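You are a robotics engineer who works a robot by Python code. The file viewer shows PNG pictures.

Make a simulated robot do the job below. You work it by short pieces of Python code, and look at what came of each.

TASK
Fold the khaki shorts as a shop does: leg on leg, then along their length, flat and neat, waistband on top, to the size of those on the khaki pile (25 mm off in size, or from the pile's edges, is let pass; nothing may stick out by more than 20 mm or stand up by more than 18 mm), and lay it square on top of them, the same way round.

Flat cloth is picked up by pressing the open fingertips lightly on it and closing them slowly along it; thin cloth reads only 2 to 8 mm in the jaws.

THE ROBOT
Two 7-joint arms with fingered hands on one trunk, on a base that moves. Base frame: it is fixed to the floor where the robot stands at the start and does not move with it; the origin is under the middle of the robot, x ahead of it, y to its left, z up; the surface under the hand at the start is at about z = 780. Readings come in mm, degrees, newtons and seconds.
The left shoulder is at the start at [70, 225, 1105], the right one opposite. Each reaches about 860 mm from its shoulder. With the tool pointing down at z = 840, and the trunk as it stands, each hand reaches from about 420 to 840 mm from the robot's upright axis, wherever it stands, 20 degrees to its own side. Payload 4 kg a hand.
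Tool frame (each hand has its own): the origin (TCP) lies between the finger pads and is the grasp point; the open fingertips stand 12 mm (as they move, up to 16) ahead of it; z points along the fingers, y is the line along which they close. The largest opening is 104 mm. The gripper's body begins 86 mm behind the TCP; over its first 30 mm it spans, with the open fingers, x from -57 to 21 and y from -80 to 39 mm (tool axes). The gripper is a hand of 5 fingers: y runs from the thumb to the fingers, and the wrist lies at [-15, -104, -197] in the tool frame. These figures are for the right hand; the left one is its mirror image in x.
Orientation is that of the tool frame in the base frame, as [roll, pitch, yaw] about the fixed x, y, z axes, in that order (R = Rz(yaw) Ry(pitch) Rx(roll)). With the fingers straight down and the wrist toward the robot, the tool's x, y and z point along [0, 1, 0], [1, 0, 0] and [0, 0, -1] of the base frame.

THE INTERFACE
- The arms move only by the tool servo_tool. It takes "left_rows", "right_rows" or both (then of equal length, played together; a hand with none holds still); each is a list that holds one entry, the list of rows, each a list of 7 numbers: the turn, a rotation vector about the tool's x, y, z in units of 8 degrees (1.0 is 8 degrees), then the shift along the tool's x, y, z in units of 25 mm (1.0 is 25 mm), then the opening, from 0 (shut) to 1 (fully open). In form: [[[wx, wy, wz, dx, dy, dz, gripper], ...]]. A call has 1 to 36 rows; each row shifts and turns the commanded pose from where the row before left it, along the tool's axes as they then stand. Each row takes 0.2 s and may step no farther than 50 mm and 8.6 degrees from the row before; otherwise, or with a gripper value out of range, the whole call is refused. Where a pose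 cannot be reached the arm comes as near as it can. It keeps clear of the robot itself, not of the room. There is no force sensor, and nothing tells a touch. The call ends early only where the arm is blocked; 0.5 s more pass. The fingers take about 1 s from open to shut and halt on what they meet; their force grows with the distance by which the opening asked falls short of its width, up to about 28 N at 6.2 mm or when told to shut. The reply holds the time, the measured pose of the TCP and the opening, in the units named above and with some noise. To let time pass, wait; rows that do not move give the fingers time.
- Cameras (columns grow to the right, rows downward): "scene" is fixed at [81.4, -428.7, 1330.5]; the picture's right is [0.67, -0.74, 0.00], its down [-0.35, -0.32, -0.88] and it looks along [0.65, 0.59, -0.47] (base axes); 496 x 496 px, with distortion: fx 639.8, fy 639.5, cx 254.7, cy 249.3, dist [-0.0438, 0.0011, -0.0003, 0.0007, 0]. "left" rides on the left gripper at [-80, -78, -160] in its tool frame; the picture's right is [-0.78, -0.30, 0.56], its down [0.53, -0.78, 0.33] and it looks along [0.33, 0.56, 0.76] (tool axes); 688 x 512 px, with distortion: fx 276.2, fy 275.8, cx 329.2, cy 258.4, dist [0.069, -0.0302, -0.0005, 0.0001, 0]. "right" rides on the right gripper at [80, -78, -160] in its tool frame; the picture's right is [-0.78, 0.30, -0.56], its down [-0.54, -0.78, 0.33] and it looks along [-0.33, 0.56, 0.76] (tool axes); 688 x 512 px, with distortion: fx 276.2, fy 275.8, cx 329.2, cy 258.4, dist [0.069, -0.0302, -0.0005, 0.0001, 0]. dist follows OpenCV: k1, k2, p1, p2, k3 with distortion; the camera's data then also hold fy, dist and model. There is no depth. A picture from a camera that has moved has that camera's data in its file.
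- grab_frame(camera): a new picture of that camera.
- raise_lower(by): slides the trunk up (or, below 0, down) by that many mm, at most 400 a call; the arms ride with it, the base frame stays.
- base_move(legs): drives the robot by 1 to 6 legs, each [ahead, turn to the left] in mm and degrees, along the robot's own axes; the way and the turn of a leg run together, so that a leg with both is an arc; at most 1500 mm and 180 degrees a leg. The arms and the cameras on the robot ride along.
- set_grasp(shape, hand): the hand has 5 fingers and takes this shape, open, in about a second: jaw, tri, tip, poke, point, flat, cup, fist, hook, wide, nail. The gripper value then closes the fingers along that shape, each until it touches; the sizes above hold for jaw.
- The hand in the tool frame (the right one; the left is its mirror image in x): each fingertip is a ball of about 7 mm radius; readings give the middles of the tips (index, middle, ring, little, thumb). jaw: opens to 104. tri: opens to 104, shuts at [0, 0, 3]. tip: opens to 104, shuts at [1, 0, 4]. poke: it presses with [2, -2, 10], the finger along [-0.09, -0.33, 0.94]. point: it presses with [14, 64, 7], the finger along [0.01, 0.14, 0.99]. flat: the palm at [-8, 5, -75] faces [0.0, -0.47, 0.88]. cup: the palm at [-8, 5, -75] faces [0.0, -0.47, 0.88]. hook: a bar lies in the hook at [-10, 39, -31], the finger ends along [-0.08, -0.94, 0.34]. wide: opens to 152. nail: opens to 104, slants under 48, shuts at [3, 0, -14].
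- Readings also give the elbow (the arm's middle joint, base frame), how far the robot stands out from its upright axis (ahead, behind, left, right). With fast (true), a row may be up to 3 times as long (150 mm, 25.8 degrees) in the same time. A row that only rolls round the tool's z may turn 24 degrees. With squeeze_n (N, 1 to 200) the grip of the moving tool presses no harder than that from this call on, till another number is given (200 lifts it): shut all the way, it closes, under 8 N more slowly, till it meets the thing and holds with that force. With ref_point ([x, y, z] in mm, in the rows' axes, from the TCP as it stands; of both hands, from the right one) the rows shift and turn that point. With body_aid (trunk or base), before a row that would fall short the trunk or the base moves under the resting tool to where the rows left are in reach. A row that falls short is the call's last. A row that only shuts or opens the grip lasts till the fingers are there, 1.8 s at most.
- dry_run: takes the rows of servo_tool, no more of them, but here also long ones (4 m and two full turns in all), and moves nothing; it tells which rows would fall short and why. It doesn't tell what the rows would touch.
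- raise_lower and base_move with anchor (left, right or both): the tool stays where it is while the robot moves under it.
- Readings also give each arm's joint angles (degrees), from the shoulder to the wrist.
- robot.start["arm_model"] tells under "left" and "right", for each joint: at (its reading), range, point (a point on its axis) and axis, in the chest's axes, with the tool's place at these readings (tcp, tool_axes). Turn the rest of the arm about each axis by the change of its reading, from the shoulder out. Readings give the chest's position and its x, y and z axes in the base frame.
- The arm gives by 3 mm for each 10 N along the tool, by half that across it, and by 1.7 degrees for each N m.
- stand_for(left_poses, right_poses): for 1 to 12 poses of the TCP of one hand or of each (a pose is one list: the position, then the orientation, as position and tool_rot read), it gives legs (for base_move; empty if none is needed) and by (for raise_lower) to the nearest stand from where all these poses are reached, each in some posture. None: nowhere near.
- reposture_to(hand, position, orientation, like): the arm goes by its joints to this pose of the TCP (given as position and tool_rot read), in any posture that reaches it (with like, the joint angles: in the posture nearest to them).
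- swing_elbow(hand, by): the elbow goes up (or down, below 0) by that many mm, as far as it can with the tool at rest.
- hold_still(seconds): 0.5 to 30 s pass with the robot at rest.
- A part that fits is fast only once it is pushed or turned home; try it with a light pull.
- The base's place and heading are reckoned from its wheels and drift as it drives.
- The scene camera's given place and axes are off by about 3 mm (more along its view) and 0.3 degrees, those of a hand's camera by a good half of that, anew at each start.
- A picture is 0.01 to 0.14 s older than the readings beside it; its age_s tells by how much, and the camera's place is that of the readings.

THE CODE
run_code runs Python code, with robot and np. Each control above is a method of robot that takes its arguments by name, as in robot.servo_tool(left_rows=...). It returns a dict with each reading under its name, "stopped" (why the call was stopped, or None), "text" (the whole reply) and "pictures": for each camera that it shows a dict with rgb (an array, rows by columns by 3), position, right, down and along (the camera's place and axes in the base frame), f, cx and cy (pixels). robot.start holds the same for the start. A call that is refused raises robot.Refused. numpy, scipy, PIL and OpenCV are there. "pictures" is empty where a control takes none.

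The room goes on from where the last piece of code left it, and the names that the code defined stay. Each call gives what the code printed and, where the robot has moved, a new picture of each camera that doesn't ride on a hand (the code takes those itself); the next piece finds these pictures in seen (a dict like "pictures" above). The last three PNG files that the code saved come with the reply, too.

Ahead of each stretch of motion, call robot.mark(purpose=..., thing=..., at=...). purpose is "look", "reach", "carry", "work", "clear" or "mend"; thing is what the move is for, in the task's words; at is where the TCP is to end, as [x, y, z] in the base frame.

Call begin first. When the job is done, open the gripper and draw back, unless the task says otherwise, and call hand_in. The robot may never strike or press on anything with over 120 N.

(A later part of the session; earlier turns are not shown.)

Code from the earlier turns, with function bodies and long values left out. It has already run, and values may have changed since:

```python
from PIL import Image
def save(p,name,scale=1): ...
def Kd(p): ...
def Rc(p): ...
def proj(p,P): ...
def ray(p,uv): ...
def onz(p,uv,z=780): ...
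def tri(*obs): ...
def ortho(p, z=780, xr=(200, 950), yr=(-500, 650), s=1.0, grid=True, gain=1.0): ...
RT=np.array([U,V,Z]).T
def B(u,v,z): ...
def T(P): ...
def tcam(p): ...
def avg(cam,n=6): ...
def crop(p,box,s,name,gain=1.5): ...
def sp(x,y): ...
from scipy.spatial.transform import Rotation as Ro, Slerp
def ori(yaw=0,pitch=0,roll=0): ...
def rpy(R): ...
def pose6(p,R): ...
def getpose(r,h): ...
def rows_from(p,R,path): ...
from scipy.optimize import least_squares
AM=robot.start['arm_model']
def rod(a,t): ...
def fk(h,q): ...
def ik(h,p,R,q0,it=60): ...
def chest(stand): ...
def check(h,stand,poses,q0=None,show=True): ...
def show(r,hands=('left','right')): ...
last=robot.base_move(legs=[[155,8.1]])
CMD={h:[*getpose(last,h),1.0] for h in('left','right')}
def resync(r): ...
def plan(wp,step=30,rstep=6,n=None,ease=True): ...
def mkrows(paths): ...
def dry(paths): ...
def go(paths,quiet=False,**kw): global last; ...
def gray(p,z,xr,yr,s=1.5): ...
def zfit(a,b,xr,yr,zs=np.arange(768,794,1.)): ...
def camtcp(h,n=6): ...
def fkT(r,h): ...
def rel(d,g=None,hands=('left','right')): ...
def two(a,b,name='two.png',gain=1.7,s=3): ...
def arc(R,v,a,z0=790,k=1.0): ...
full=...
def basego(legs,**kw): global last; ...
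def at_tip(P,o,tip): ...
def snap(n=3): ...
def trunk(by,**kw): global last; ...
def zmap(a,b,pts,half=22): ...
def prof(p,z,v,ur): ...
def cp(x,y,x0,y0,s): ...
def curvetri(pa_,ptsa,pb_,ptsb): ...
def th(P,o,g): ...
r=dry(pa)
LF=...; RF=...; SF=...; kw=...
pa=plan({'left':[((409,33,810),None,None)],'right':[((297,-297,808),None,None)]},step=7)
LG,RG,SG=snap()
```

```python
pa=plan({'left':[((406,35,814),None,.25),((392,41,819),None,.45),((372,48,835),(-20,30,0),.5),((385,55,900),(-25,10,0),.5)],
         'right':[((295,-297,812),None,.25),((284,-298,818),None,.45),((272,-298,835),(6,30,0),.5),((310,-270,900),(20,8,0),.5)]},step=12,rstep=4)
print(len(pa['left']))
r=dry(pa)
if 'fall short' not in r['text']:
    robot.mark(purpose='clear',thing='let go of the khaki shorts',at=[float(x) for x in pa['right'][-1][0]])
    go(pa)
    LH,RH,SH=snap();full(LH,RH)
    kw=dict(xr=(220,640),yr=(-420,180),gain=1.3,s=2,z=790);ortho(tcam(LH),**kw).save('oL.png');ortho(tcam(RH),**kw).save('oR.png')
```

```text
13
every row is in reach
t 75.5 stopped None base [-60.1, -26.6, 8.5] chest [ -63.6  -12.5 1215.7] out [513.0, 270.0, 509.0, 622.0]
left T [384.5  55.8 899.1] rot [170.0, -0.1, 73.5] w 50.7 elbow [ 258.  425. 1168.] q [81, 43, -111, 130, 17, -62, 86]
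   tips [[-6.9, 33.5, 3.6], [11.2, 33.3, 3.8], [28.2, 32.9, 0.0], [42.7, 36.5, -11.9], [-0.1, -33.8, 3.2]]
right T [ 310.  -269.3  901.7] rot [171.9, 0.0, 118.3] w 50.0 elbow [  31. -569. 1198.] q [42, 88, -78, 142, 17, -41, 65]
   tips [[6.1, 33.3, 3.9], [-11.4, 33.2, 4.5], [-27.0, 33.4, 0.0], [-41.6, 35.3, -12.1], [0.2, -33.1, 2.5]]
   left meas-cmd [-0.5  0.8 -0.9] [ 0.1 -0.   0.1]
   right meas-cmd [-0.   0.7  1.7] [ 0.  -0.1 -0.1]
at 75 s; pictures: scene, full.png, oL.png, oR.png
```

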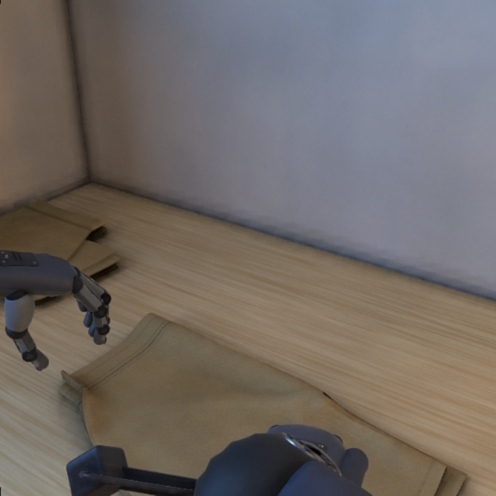

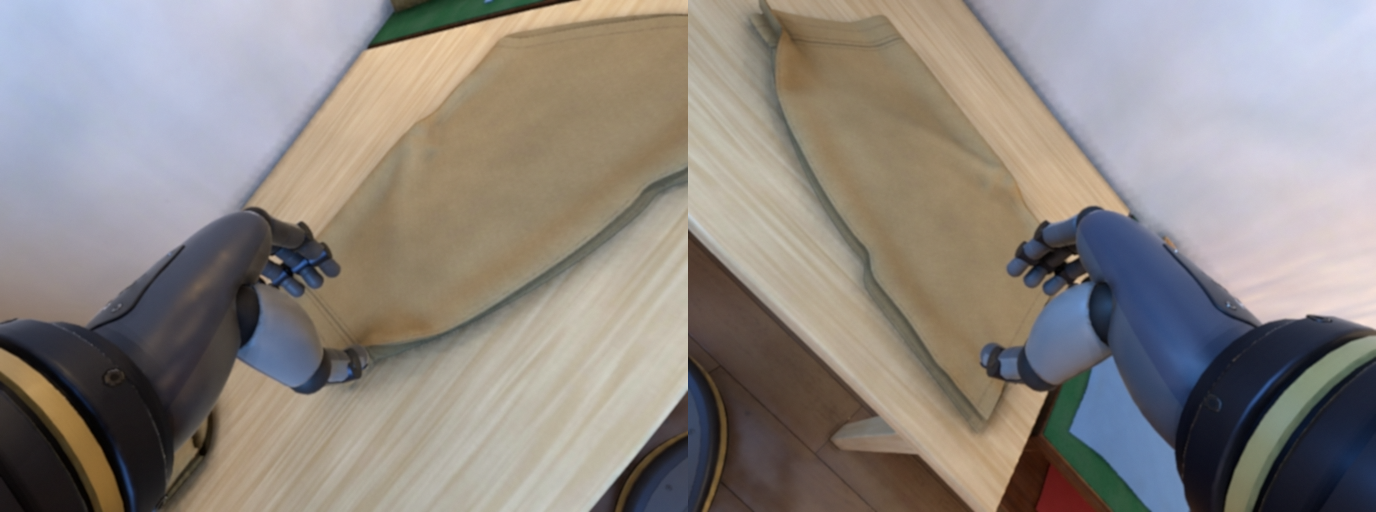

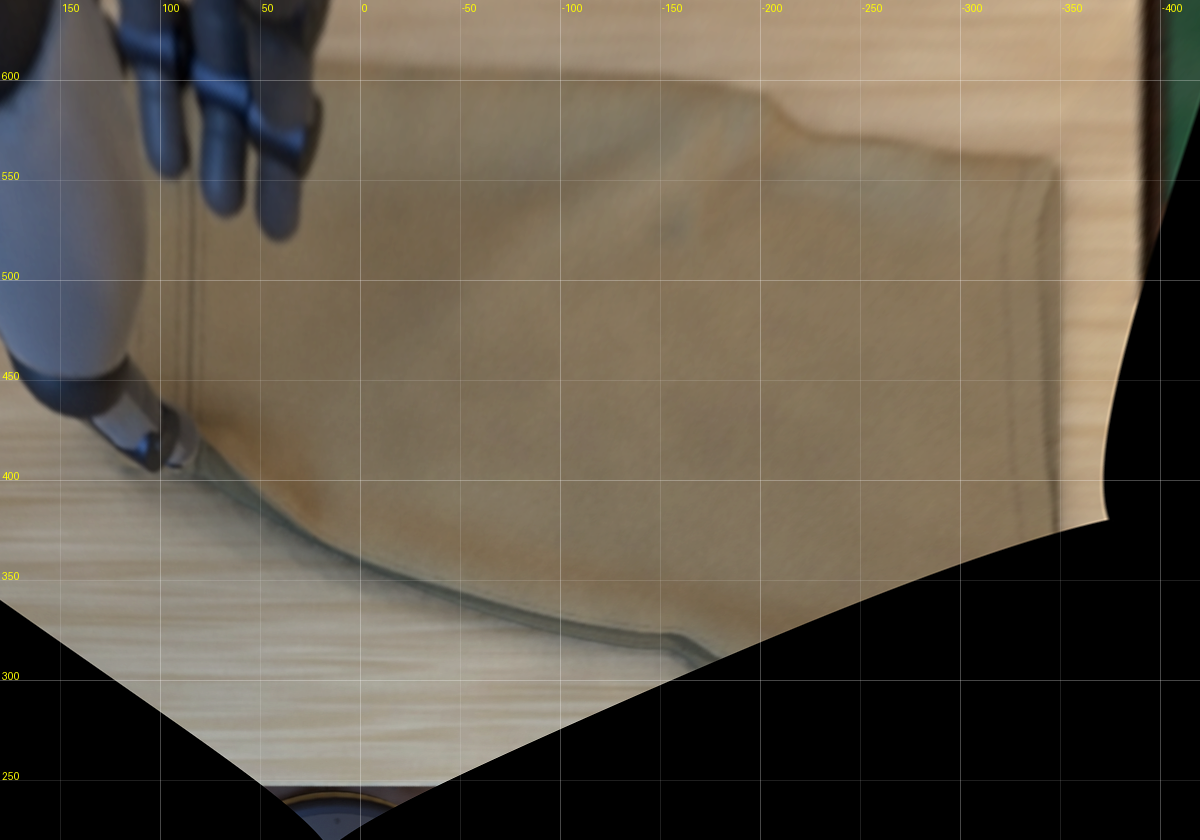

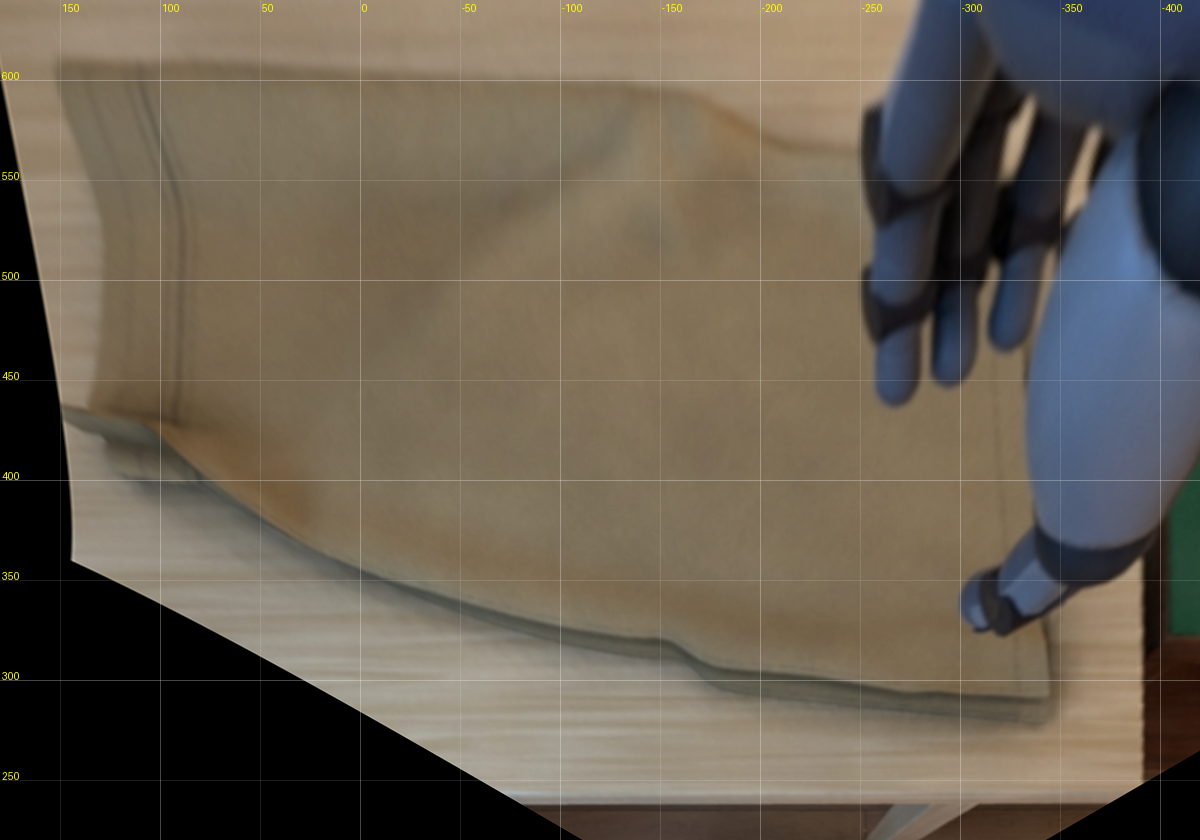

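```python
tl=(2.5,33,4);tr=(-2.5,33,4)
oL=(-8,2,0);oR=(8,2,0)
wp={'left':[(at_tip((560,72,860),oL,tl),oL,None),(at_tip((582,75,820),oL,tl),oL,None),(at_tip((583,75,800),oL,tl),oL,None)],
    'right':[(at_tip((545,-150,865),oR,tr),oR,None),(at_tip((579,-128,820),oR,tr),oR,None),(at_tip((580,-128,800),oR,tr),oR,None)]}
pa=plan(wp,step=26,rstep=5)
for h in pa:
    p,R,g=pa[h][-1];pa[h]+=[(p-[0,0,d],R,g) for d in (4,7,9,9)]
for h in pa:
    p,R,g=pa[h][-1];print(h,'cam',T(p+R@np.array([-80 if h=='left' else 80,-78,-160.])).round())
r=dry(pa)
if 'fall short' not in r['text']:
    robot.mark(purpose='work',thing='press the centre fold of the khaki shorts flat',at=[float(x) for x in pa['right'][-1][0]])
    go(pa)
    LI,RI,SI=snap();full(LI,RI)
```

```text
left cam [456.  10. 951.]
right cam [453. -63. 951.]
every row is in reach
t 79.7 stopped None base [-60.1, -26.6, 8.5] chest [ -65.8  -13.5 1215.4] out [680.0, 270.0, 433.0, 458.0]
left T [549.3  78.4 798.9] rot [177.6, -0.2, 90.2] w 51.8 elbow [ 300.  343. 1135.] q [76, 27, -111, 85, 34, -47, 82]
   tips [[-5.7, 32.4, 4.0], [11.2, 33.3, 3.8], [28.2, 32.9, 0.0], [42.7, 36.5, -11.9], [0.6, -34.2, 2.5]]
right T [ 544.4 -128.7  799.1] rot [177.5, 0.0, 106.7] w 50.4 elbow [ 245. -400. 1048.] q [54, 32, -78, 87, 27, -56, 59]
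   tips [[5.4, 31.3, 4.2], [-10.4, 32.6, 3.9], [-27.0, 33.4, 0.0], [-41.6, 35.3, -12.1], [0.2, -33.1, 2.5]]
   left meas-cmd [-0.5  1.3  5.1] [ 0.1 -0.4 -0.2]
   right meas-cmd [-2.4  1.4  5.3] [ 0.1 -0.5  0.3]
at 80 s; pictures: scene, full.png
```

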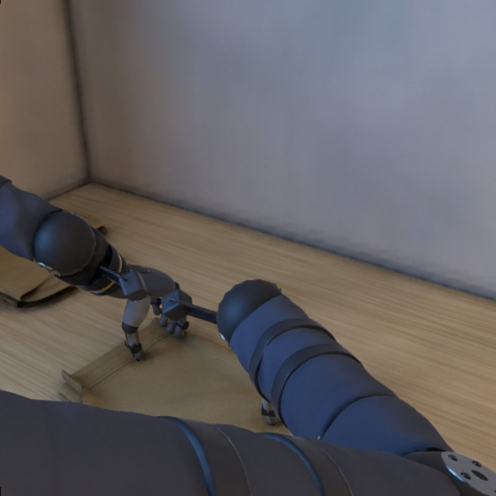

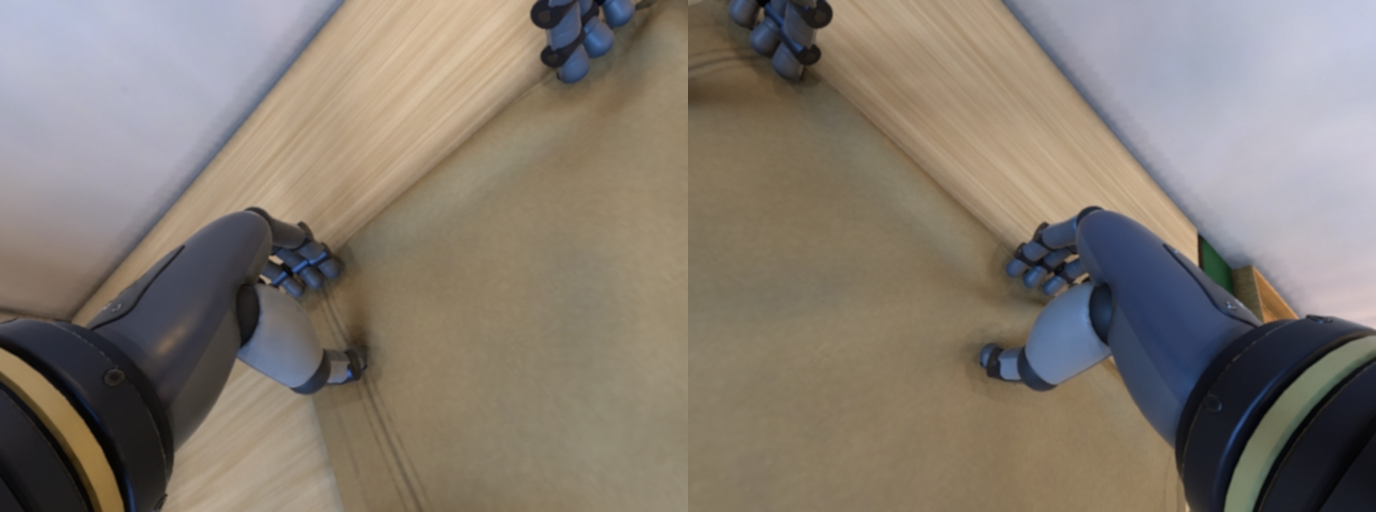

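```python
pa=plan({'left':[((549,76,822),None,None),((548,70,850),None,None)],'right':[((544,-130,822),None,None),((520,-165,870),(20,2,0),None)]},step=20,rstep=5)
go(pa)
LJ,RJ,SJ=snap();full(LJ,RJ);save(SJ,'S.png',2)
```

```text
t 81.4 stopped None base [-60.1, -26.6, 8.5] chest [ -63.1  -13.8 1217.2] out [679.0, 270.0, 440.0, 516.0]
left T [547.7  70.9 849.5] rot [177.9, -0.2, 90.3] w 51.9 elbow [ 304.  353. 1168.] q [82, 28, -110, 90, 39, -52, 80]
   tips [[-6.7, 33.2, 3.9], [11.2, 33.3, 3.8], [28.2, 32.9, 0.0], [42.7, 36.5, -11.9], [0.5, -33.9, 3.0]]
right T [ 519.9 -165.   869.7] rot [178.2, -0.2, 118.4] w 52.4 elbow [ 223. -456. 1100.] q [61, 45, -78, 100, 43, -54, 44]
   tips [[5.7, 32.8, 4.0], [-11.1, 32.3, 3.7], [-27.0, 33.4, 0.0], [-41.6, 35.3, -12.1], [0.3, -34.2, 2.7]]
   left meas-cmd [-0.3  0.9 -0.5] [ 0.2 -0.1 -0.1]
   right meas-cmd [-0.1 -0.  -0.3] [0.1 0.3 0. ]
at 81 s; pictures: scene, full.png, S.png
```

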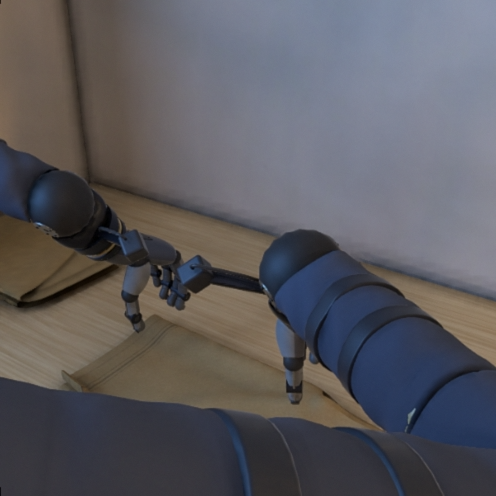

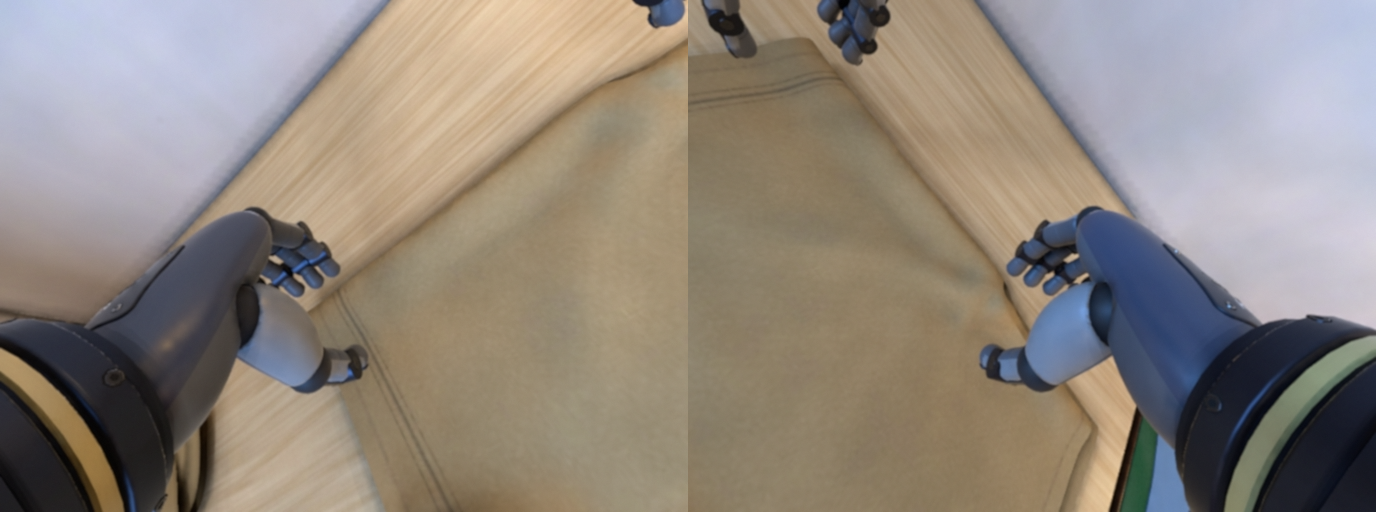

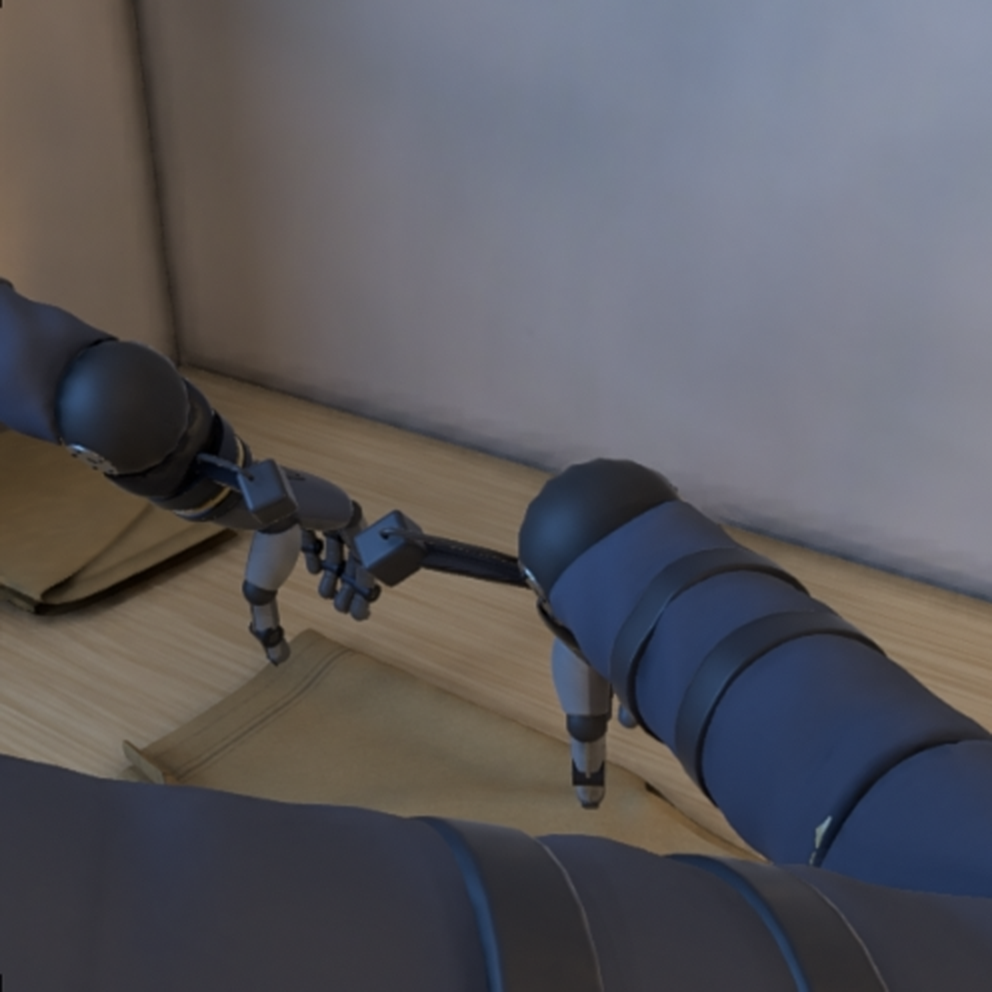

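```python
def side(ims,name):
    W=sum(i.width for i in ims);H=max(i.height for i in ims);I=Image.new('RGB',(W,H));x=0
    for i in ims: I.paste(i,(x,0));x+=i.width
    I.save(name)
def cr(p,box,s,gain=1.5):
    im=Image.fromarray(np.clip(p['rgb']*gain,0,255).astype(np.uint8)).crop(box);return im.resize((im.width*s,im.height*s),Image.BICUBIC)
side([cr(SH,(100,300,220,400),6,1.7),cr(SJ,(100,300,220,400),6,1.7)],'a.png')
for a,b,n in((RJ,LJ,'after'),(RH,LH,'before')):
    print(n,[zfit(a,b,(u-10,u+10),(70,110),np.arange(778,822,1.)) for u in (460,500,530,550,570)])
kw2=dict(xr=(380,640),yr=(-240,180),gain=1.3,s=3,z=790)
ortho(tcam(RJ),**kw2).save('oR.png');ortho(tcam(LJ),**kw2).save('oL.png');print(T(RJ['position']),T(LJ['position']))
```

```text
numpy/lib/_function_base_impl.py:3065: RuntimeWarning: invalid value encountered in divide
  c /= stddev[:, None]
numpy/lib/_function_base_impl.py:3066: RuntimeWarning: invalid value encountered in divide
  c /= stddev[None, :]
after [(np.float64(780.0), np.float64(nan)), (np.float64(788.0), np.float64(0.26)), (np.float64(821.0), np.float64(0.21)), (np.float64(805.0), np.float64(0.3)), (np.float64(797.0), np.float64(0.92))]
before [(np.float64(795.0), np.float64(0.8)), (np.float64(795.0), np.float64(0.67)), (np.float64(796.0), np.float64(0.22)), (np.float64(801.0), np.float64(0.23)), (np.float64(803.0), np.float64(0.3))]
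[ 413.41134033 -119.27188976 1026.8       ] [ 453.02077735    3.15520079 1006.5       ]
at 81 s; pictures: a.png, oR.png, oL.png
```

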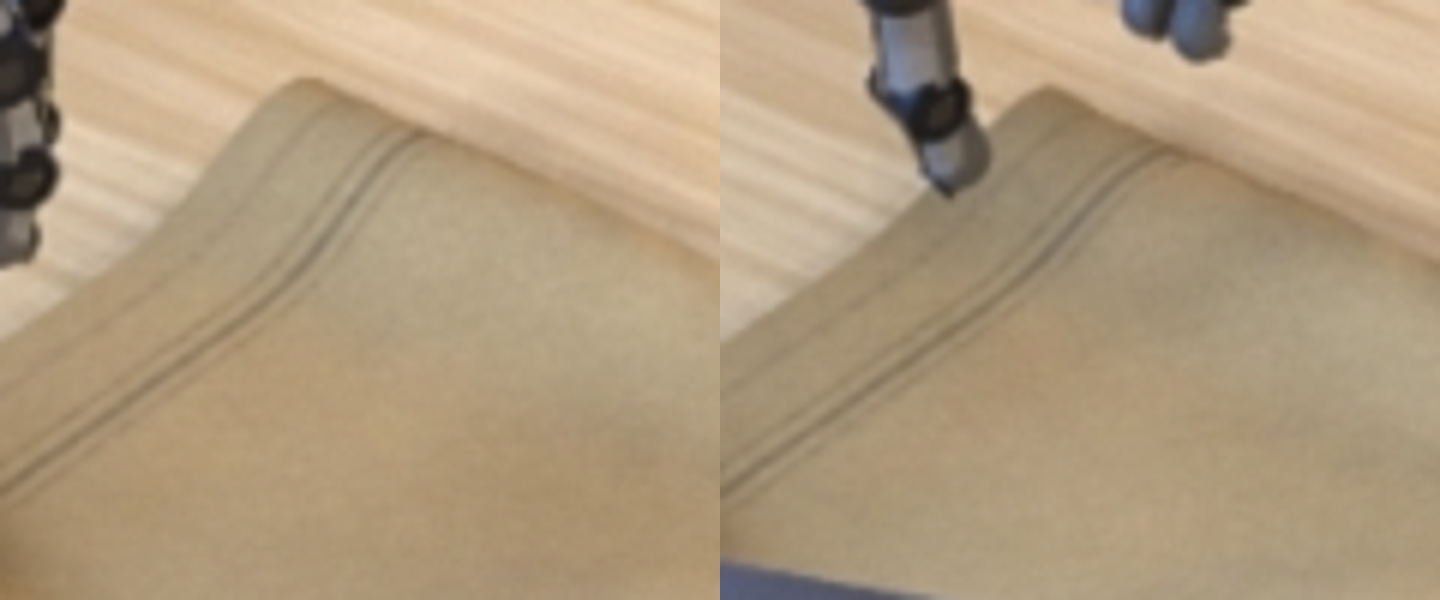

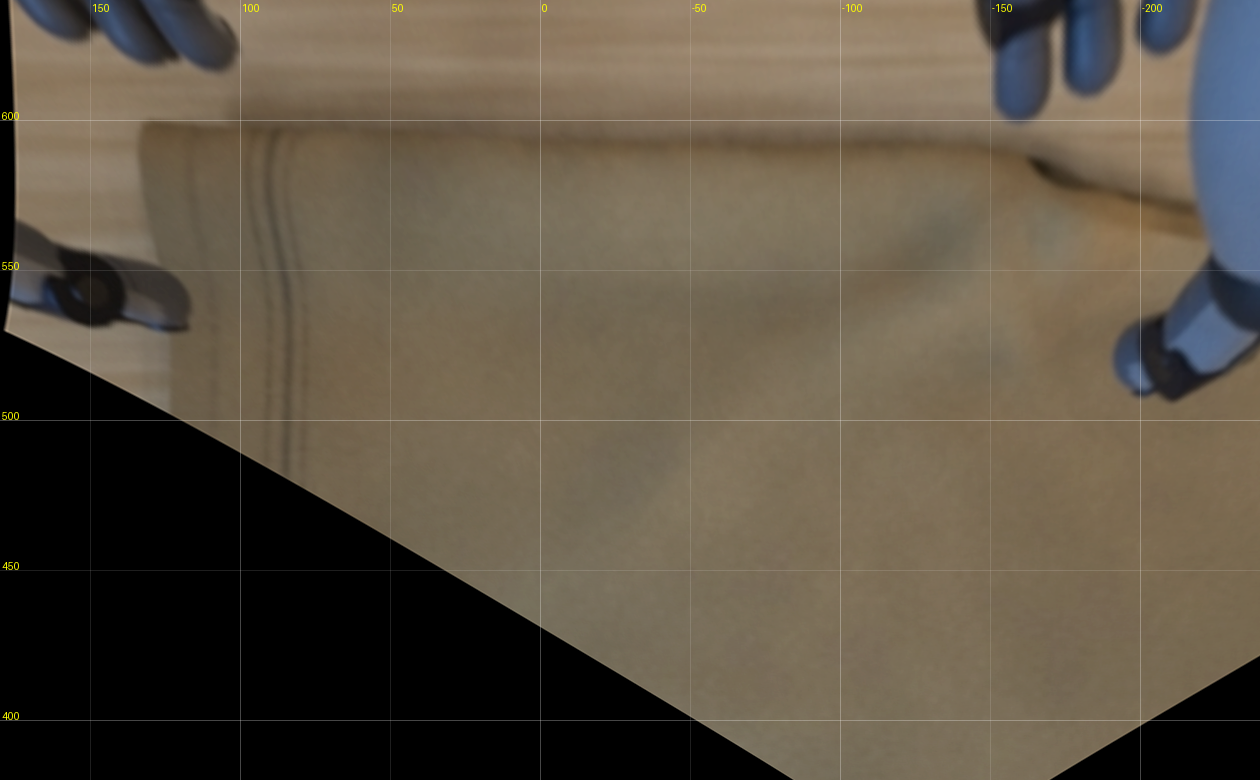

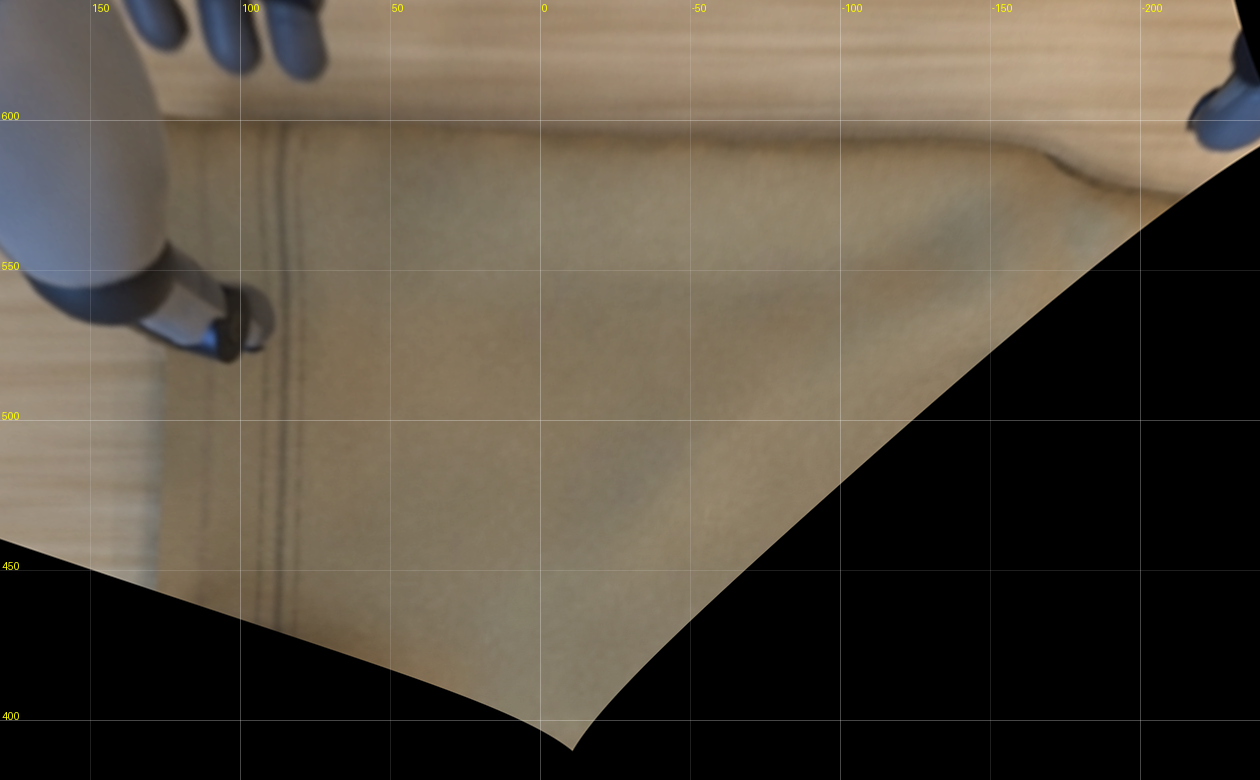

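```python
oL=(-8,2,0)
wp={'left':[(at_tip((581,10,842),oL,tl),oL,None),(at_tip((581,-22,820),oL,tl),oL,None),(at_tip((581,-23,800),oL,tl),oL,None)],
    'right':[((440,-205,880),(0,0,0),.6),((400,-212,882),(-12,0,0),.66),((380,-215,882),(-20,0,0),.68)]}
pa=plan(wp,step=22,rstep=6)
p,R,g=pa['left'][-1];pa['left']+=[(p-[0,0,d],R,g) for d in (4,7,9,9,4,-8,-28,-50,-68,-75)]
p,R,g=pa['right'][-1]
for k in np.linspace(.1,1,10):
    s=k*(2-k);pa['right'].append((p+s*RT@np.array([-60,10,0]),ori(-20-22*s,0,0),g))
r=dry(pa)
if 'fall short' not in r['text']:
    robot.mark(purpose='work',thing='press the centre fold of the khaki shorts flat',at=[float(x) for x in pa['left'][-8][0]])
    go(pa)
    LK,RK,SK=snap();full(LK,RK)
```

```text
every row is in reach
t 85.8 stopped None base [-60.1, -26.6, 8.5] chest [ -63.1  -13.8 1217. ] out [678.0, 270.0, 368.0, 508.0]
left T [545.8 -18.9 877. ] rot [177.9, -0.2, 90.3] w 52.3 elbow [ 326.  280. 1170.] q [83, 16, -106, 85, 43, -59, 81]
   tips [[-6.7, 33.2, 3.9], [11.2, 33.3, 3.8], [27.7, 33.8, 0.1], [42.7, 36.5, -11.9], [0.5, -33.9, 3.0]]
right T [ 320.7 -205.7  882.3] rot [180.0, 0.2, 56.5] w 69.2 elbow [ 215. -459. 1081.] q [57, 45, -88, 136, 29, -115, 125]
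   tips [[6.6, 42.4, 3.8], [-11.2, 41.9, 3.4], [-28.2, 43.0, 0.2], [-41.9, 45.2, -13.0], [0.1, -43.2, 3.1]]
   left meas-cmd [-2.1  1.9 -0.8] [ 0.2 -0.1 -0.1]
   right meas-cmd [ 0.7 -0.7  0.3] [-0.1  0.1  0.1]
at 86 s; pictures: scene, full.png
```

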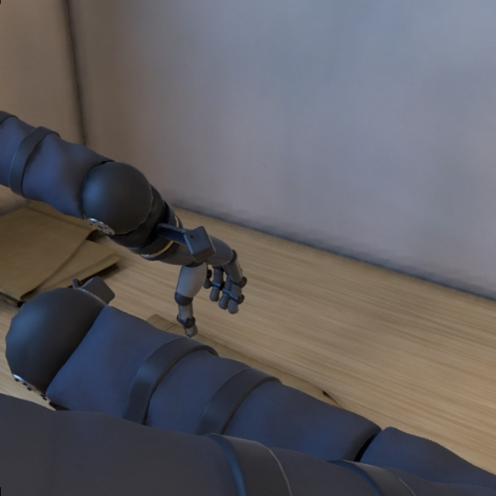

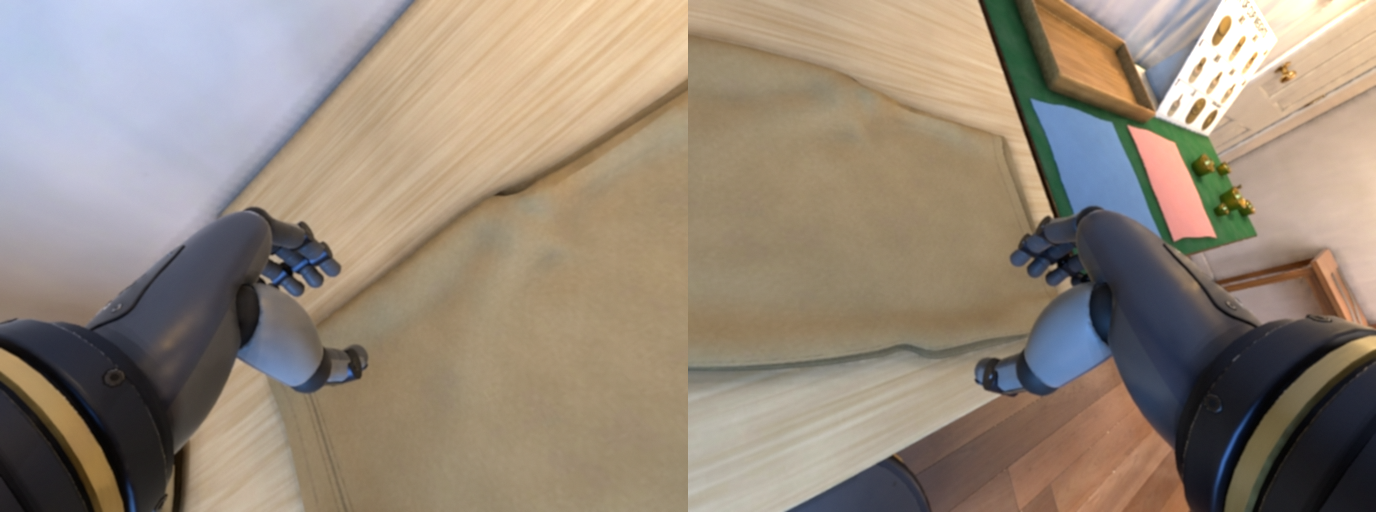

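```python
def ik2(h,p,R,q0,elb=None):
    rg=np.array(AM[h]['range'],float)
    def f(q):
        P,Q,pts,ax=fk(h,q)
        e=np.r_[(p-P),Ro.from_matrix(R@Q.T).as_rotvec()*200]
        m=np.maximum(0,np.maximum(rg[:,0]+14-q,q-rg[:,1]+14))*.03
        return np.r_[e,m,(q-q0)*.002]
    s=least_squares(f,np.clip(q0,rg[:,0]+.1,rg[:,1]-.1),bounds=(rg[:,0],rg[:,1]),max_nfev=60)
    P,Q,pts,ax=fk(h,s.x)
    return s.x,np.linalg.norm(p-P),np.degrees(Ro.from_matrix(R@Q.T).magnitude()),pts,np.min(np.minimum(s.x-rg[:,0],rg[:,1]-s.x))
def chk(h,stand,poses,q0=None):
    c,C=chest(stand);q=np.array(last[h+'_joint angles'] if q0 is None else q0,float)
    for P,o in poses:
        q,ep,er,pts,m=ik2(h,C.T@(B(*P)-c),C.T@ori(*o),q)
        print(h[0],P,o,'err %.0f %.0f margin %.0f'%(ep,er,m),'q',q.round().astype(int),'elbow',T(C@pts[3]+c).round())
    return q
for stand in [(34,-31,-20,1217),(45,-35,-28,1280)]:
    print(stand)
    chk('left',stand,[((530,-320,795),(-85,0,0)),((530,-200,950),(-85,0,0)),((530,-120,960),(-85,0,0)),((530,30,810),(-85,15,0)),((530,110,815),(-85,-15,0)),((555,-135,795),(-75,0,0)),((555,-135,1000),(-70,0,0))])
    chk('right',stand,[((315,-320,795),(-65,0,0)),((315,-200,950),(-65,-10,0)),((315,-120,960),(-60,-10,0)),((315,30,810),(-55,0,0)),((315,110,815),(-55,-15,0)),((335,-135,795),(-55,0,0)),((335,-135,1000),(-50,0,0))])
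    chk('right',stand,[((315,-320,795),(65,0,0)),((315,-200,950),(65,0,0)),((315,-120,960),(65,0,0)),((315,30,810),(65,-15,0)),((315,110,815),(65,15,0))],[60,60,-78,120,43,-54,44])
```

```text
(34, -31, -20, 1217)
l (530, -320, 795) (-85, 0, 0) err 0 0 margin 30 q [  71    7 -103   64   82  -32   -6] elbow [ 475.   68. 1107.]
l (530, -200, 950) (-85, 0, 0) err 0 0 margin 44 q [ 85  33 -95 100  82 -46   3] elbow [ 501.  211. 1188.]
l (530, -120, 960) (-85, 0, 0) err 0 0 margin 35 q [ 85  47 -95 109  86 -46  -3] elbow [ 479.  288. 1196.]
l (530, 30, 810) (-85, 15, 0) err 0 0 margin 41 q [ 42  69 -76 103 121 -26 -70] elbow [ 370.  405. 1117.]
l (530, 110, 815) (-85, -15, 0) err 0 0 margin 36 q [ 53  70 -79 108  81 -51 -30] elbow [ 381.  405. 1140.]
l (555, -135, 795) (-75, 0, 0) err 0 0 margin 51 q [ 50  38 -75  93  60 -45  -2] elbow [ 441.  258. 1047.]
l (555, -135, 1000) (-70, 0, 0) err 0 0 margin 35 q [ 68  41 -65 109  69 -68  13] elbow [ 475.  265. 1126.]
r (315, -320, 795) (-65, 0, 0) err 0 0 margin 9 q [  61   37 -110  126   26 -106  143] elbow [ 183. -520. 1079.]
r (315, -200, 950) (-65, -10, 0) err 0 0 margin 8 q [  94   16 -106  135   75 -103  164] elbow [ 300. -445. 1235.]
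r (315, -120, 960) (-60, -10, 0) err 0 0 margin 5 q [  96    0 -103  128   81 -103  167] elbow [ 338. -361. 1247.]
r (315, 30, 810) (-55, 0, 0) err 7 3 margin 0 q [  58  -23 -113   93   46 -115  156] elbow [ 304. -214. 1052.]
r (315, 110, 815) (-55, -15, 0) err 11 4 margin 0 q [  36  -23  -95   87   23 -115  135] elbow [ 236. -187.  977.]
r (335, -135, 795) (-55, 0, 0) err 0 0 margin 10 q [  73   -3 -122  112   49 -105  162] elbow [ 326. -339. 1109.]
r (335, -135, 1000) (-50, 0, 0) err 0 0 margin 12 q [ 109   -3 -104  130   83 -101  160] elbow [ 328. -342. 1318.]
r (315, -320, 795) (65, 0, 0) err 0 0 margin 29 q [ 46  63 -81 115  85 -41 -45] elbow [  39. -576. 1103.]
r (315, -200, 950) (65, 0, 0) err 0 0 margin 7 q [ 60  51 -74 137  74 -61  -4] elbow [ 122. -564. 1112.]
r (315, -120, 960) (65, 0, 0) err 0 0 margin 7 q [ 62  34 -77 137  63 -68  13] elbow [ 202. -513. 1089.]
r (315, 30, 810) (65, -15, 0) err 0 0 margin 22 q [ 52  -1 -96 105  44 -75  22] elbow [ 273. -330. 1011.]
r (315, 110, 815) (65, 15, 0) err 0 0 margin 27 q [ 38   4 -95 107  19 -48  23] elbow [ 210. -339.  955.]
(45, -35, -28, 1280)
l (530, -320, 795) (-85, 0, 0) err 0 0 margin 36 q [  69   15 -111   68   74  -22    7] elbow [ 507.   47. 1157.]
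l (530, -200, 950) (-85, 0, 0) err 0 0 margin 38 q [  84   43 -107  106   71  -35   14] elbow [ 534.  199. 1249.]
l (530, -120, 960) (-85, 0, 0) err 0 0 margin 28 q [  86   57 -109  116   75  -34    6] elbow [ 508.  277. 1261.]
l (530, 30, 810) (-85, 15, 0) err 0 0 margin 14 q [  74   69 -133   99   35   19   23] elbow [ 463.  341. 1231.]
l (530, 110, 815) (-85, -15, 0) err 0 0 margin 15 q [  84   74 -132  107  -98   25  155] elbow [ 451.  358. 1255.]
l (555, -135, 795) (-75, 0, 0) err 0 0 margin 12 q [  82   37 -135   94   13  -13   78] elbow [ 536.  171. 1229.]
l (555, -135, 1000) (-70, 0, 0) err 0 0 margin 20 q [ 107   51 -127  117   65  -31   38] elbow [ 517.  247. 1333.]
r (315, -320, 795) (-65, 0, 0) err 0 0 margin 14 q [  49   30 -104  113   14 -101  132] elbow [ 126. -499. 1081.]
r (315, -200, 950) (-65, -10, 0) err 0 0 margin 13 q [  84    8 -111  127   62 -102  159] elbow [ 276. -445. 1239.]
r (315, -120, 960) (-60, -10, 0) err 0 0 margin 9 q [  85   -7 -109  121   68 -103  163] elbow [ 314. -366. 1246.]
r (315, 30, 810) (-55, 0, 0) err 4 2 margin 0 q [  32  -23 -110   80   12 -115  134] elbow [ 204. -209. 1026.]
r (315, 110, 815) (-55, -15, 0) err 15 5 margin 0 q [  11  -23  -90   78   -9 -106  114] elbow [ 121. -163.  990.]
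r (335, -135, 795) (-55, 0, 0) err 0 0 margin 13 q [   1   -1  -67  100  -37 -102   86] elbow [  24. -252.  951.]
r (335, -135, 1000) (-50, 0, 0) err 0 0 margin 0 q [  -9  -23  -60  124  -63 -112   41] elbow [  36. -121.  985.]
r (315, -320, 795) (65, 0, 0) err 0 0 margin 42 q [ 46  50 -87 102  85 -39 -53] elbow [  36. -555. 1123.]
r (315, -200, 950) (65, 0, 0) err 0 0 margin 16 q [ 55  41 -81 128  67 -58 -11] elbow [  96. -547. 1134.]
r (315, -120, 960) (65, 0, 0) err 0 0 margin 15 q [ 54  27 -83 129  56 -65   4] elbow [ 156. -499. 1104.]
r (315, 30, 810) (65, -15, 0) err 0 0 margin 17 q [ 42  -6 -99  94  38 -70  11] elbow [ 217. -319. 1035.]
r (315, 110, 815) (65, 15, 0) err 0 0 margin 23 q [ 30   0 -97  95  22 -39   9] elbow [ 154. -324.  993.]
at 86 s; pictures: none, as the robot has not moved
```

```python
robot.mark(purpose='reach',thing='hems of the khaki shorts',at=[float(x) for x in B(315,-320,795)])
basego([[85,-21]])
pa=plan({'left':[((548,-295,865),(-60,-3,0),.62),((528,-316,835),(-86,-6,0),.67)],
         'right':[((312,-330,872),(15,3,0),.67),((315,-316,835),(80,6,0),.67)]},step=25,rstep=7.3)
print(len(pa['left']))
r=dry(pa)
```

```text
t 87.7 stopped None base [23.8, -25.7, -12.8] chest [  20.8  -30.  1216.2] out [678.0, 270.0, 367.0, 508.0]
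left T [ 588.1 -256.3  877.5] rot [178.0, -0.2, 69.0] w 52.3 elbow [ 491.  107. 1172.] q [83, 16, -106, 85, 43, -59, 81]
   tips [[-6.7, 33.2, 3.9], [11.2, 33.3, 3.8], [27.7, 33.8, 0.1], [42.7, 36.5, -11.9], [0.5, -33.9, 3.0]]
right T [ 308.1 -347.3  882.9] rot [179.9, 0.2, 35.3] w 69.2 elbow [ 116. -541. 1082.] q [57, 45, -88, 136, 29, -115, 124]
   tips [[6.6, 42.4, 3.8], [-11.2, 41.9, 3.4], [-28.2, 43.0, 0.2], [-41.9, 45.2, -13.0], [0.1, -43.2, 3.1]]
   left meas-cmd [ 0.  -2.2 -0.3] [ 0.2 -0.1 -0.1]
   right meas-cmd [-0.8 -4.5  0.9] [-0.2  0.1  0.2]
24
every row is in reach
at 88 s; pictures: scene
```

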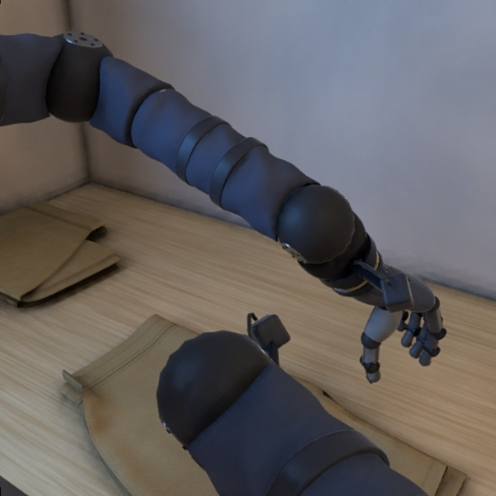

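```python
for h in CMD:
    d=(camtcp(h,1)[0]+T(getpose(last,h)[0]-CMD[h][0]))/2;print(h,d);CMD[h][0]=CMD[h][0]+RT@d
pa=plan({'left':[((548,-295,865),(-60,-3,0),.62),((528,-316,835),(-86,-6,0),.67)],
         'right':[((312,-330,872),(15,3,0),.67),((315,-316,835),(80,6,0),.67)]},step=25,rstep=7.3)
go(pa)
LM,RM,SM=snap();full(LM,RM)
kw3=dict(xr=(220,640),yr=(-440,-140),gain=1.3,s=2.4,z=784)
side([ortho(tcam(LM),**kw3),ortho(tcam(RM),**kw3)],'o.png')
```

```text
left [-0.41613198 -2.55208752 -0.98793996]
right [-0.20653541 -4.35979857  0.6       ]
t 93.0 stopped None base [23.8, -25.7, -12.8] chest [  19.7  -30.  1217.3] out [646.0, 270.0, 319.0, 572.0]
left T [ 527.5 -313.2  835.2] rot [-173.9, -0.2, 12.3] w 69.0 elbow [ 476.   55. 1141.] q [78, 7, -104, 65, 88, -40, -6]
   tips [[-5.4, 40.5, 4.7], [10.8, 40.5, 3.2], [27.8, 42.4, -0.7], [41.9, 40.2, -11.9], [-0.6, -42.3, 2.7]]
right T [ 314.6 -316.7  836.3] rot [174.4, 0.0, 178.7] w 69.2 elbow [  76. -583. 1168.] q [78, 58, -111, 110, 119, -40, -76]
   tips [[6.6, 42.4, 3.8], [-11.2, 41.9, 3.4], [-28.2, 43.0, 0.2], [-41.9, 45.2, -13.0], [0.1, -43.2, 3.1]]
   left meas-cmd [-0.5  2.8  0.2] [ 0.1 -0.2 -0.1]
   right meas-cmd [-0.4 -0.7  1.3] [-0.4  0.1  0.3]
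at 93 s; pictures: scene, full.png, o.png
```

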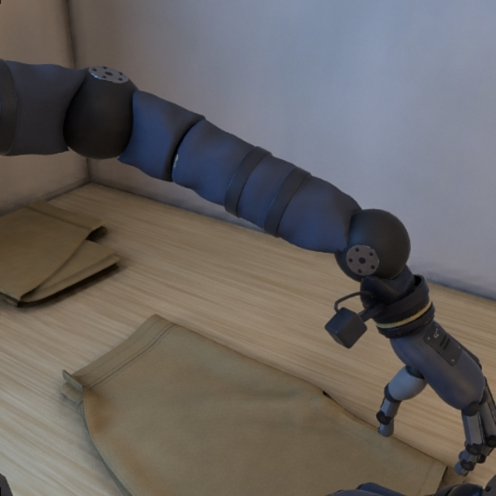

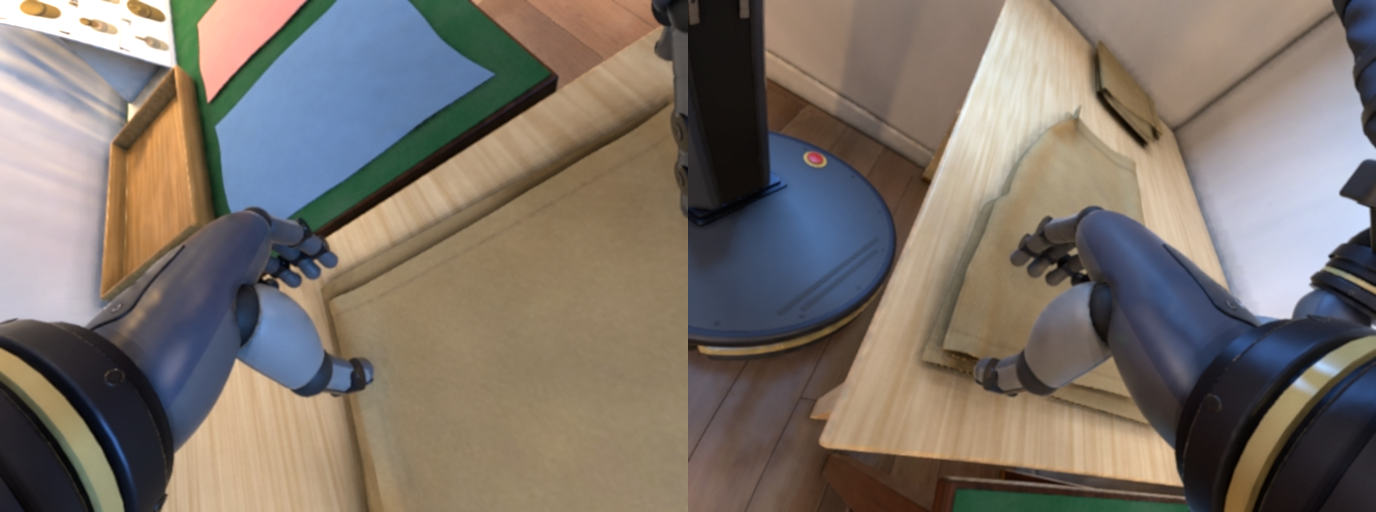

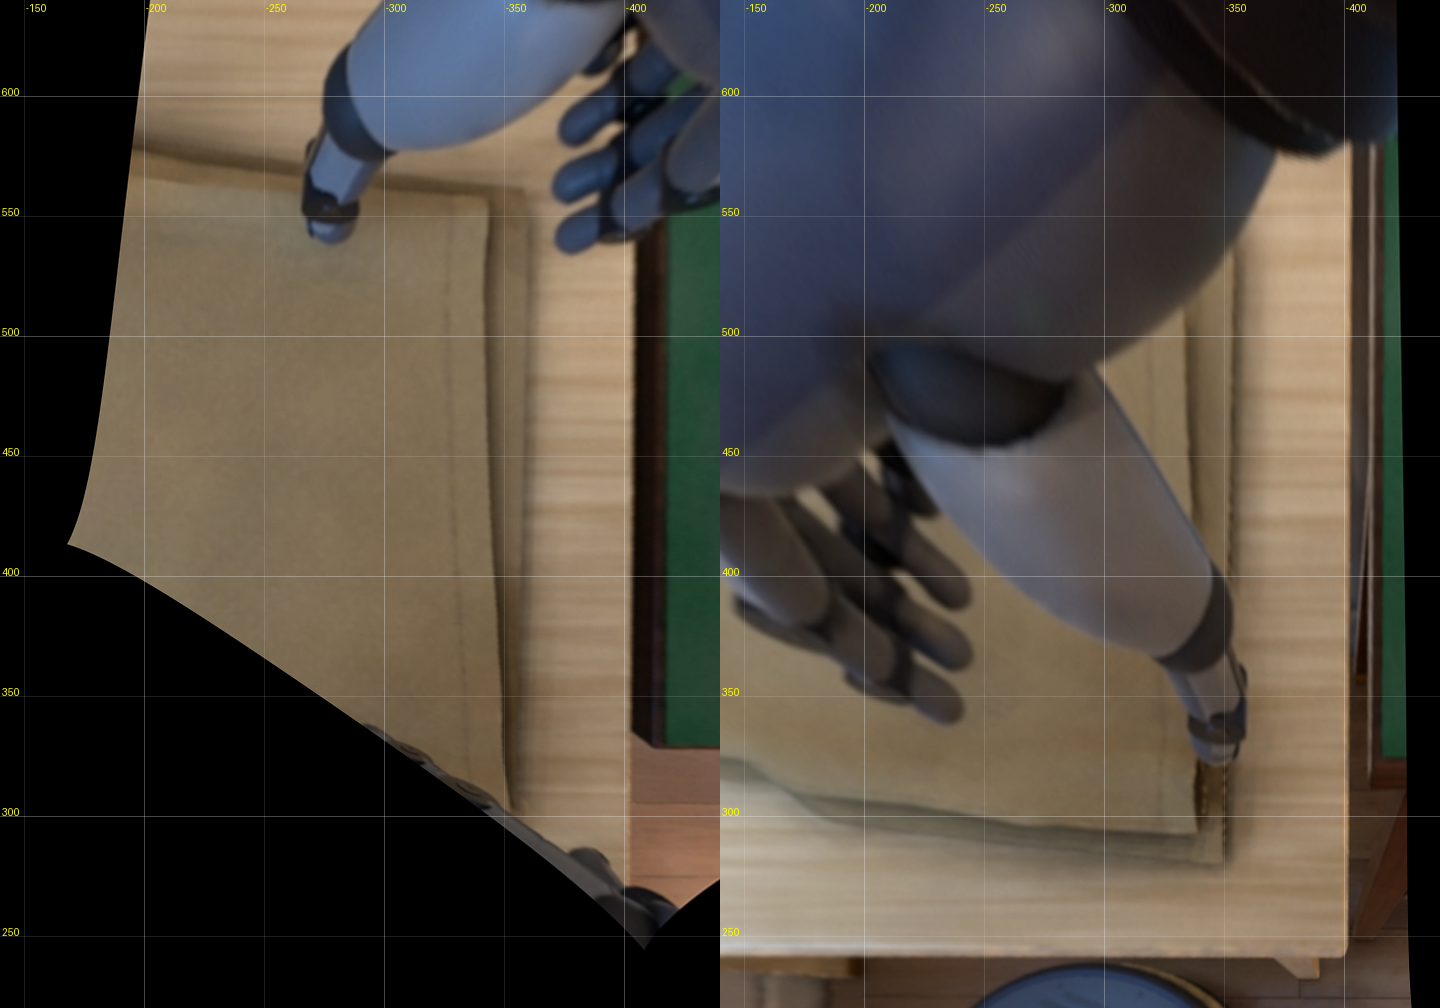

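```python
def pinpose(pin,yaw,g,dz,pin_is_thumb,amin=17,roll=0):
    a=max(52*g+7,amin);pt=np.degrees(np.arcsin(min(dz/(2*a),.3)))
    o=(yaw,-pt if pin_is_thumb else pt,roll)
    return at_tip(pin,o,(0,-a,3) if pin_is_thumb else (0,a,3.7)),o
PL=(525,-285,795);PR=(321,-278,795)
def seq(pin,yaw,thumb,gs,dz=9,press=2.5,**k):
    out=[]
    for g in gs:
        P,o=pinpose(np.array(pin)-[0,0,press],yaw,g,dz,thumb,**k);out.append((B(*P),ori(*o),float(g)))
    return out
wp={}
for h,pin,yaw,t in(('left',PL,-86,True),('right',PR,82,False)):
    P,o=pinpose(pin,yaw,.67,9,t);P=np.array(P);print(h,P.round(1),o)
    wp[h]=[(P+[0,0,18],o,.67),(P+[0,0,3],o,None),(P+[0,0,-2.5],o,None)]
pa=plan(wp,step=9)
robot.mark(purpose='reach',thing='pinch the hems of the khaki shorts',at=[float(x) for x in pa['right'][-1][0]])
go(pa)
LN,RN,SN=snap();two(LN,RN,'b.png',1.4)
```

```text
left [ 527.9 -326.8  793.5] (-86, np.float64(-6.174251731381863), 0)
right [ 315.2 -319.6  794.2] (82, np.float64(6.174251731381863), 0)
t 94.9 stopped None base [23.8, -25.7, -12.8] chest [  18.9  -29.4 1215.8] out [648.0, 270.0, 308.0, 561.0]
left T [ 526.6 -326.4  795.3] rot [-174.6, 0.0, 12.3] w 68.1 elbow [ 456.   38. 1116.] q [73, 3, -104, 56, 90, -38, -12]
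   tips [[-6.7, 40.4, 3.8], [10.7, 41.2, 2.6], [27.8, 42.4, -0.7], [41.9, 40.2, -11.9], [-0.6, -42.3, 2.7]]
right T [ 315.6 -319.3  796. ] rot [174.4, 0.2, -179.6] w 68.7 elbow [  88. -580. 1150.] q [73, 55, -112, 104, 122, -39, -84]
   tips [[6.6, 42.4, 3.8], [-11.2, 41.9, 3.4], [-28.2, 43.0, 0.2], [-41.9, 45.2, -13.0], [0.1, -43.2, 3.1]]
   left meas-cmd [-1.4  0.4  4.3] [-0.8 -0.1 -0.1]
   right meas-cmd [0.5 0.3 4.3] [-0.6 -0.1 -0. ]
at 95 s; pictures: scene, b.png
```

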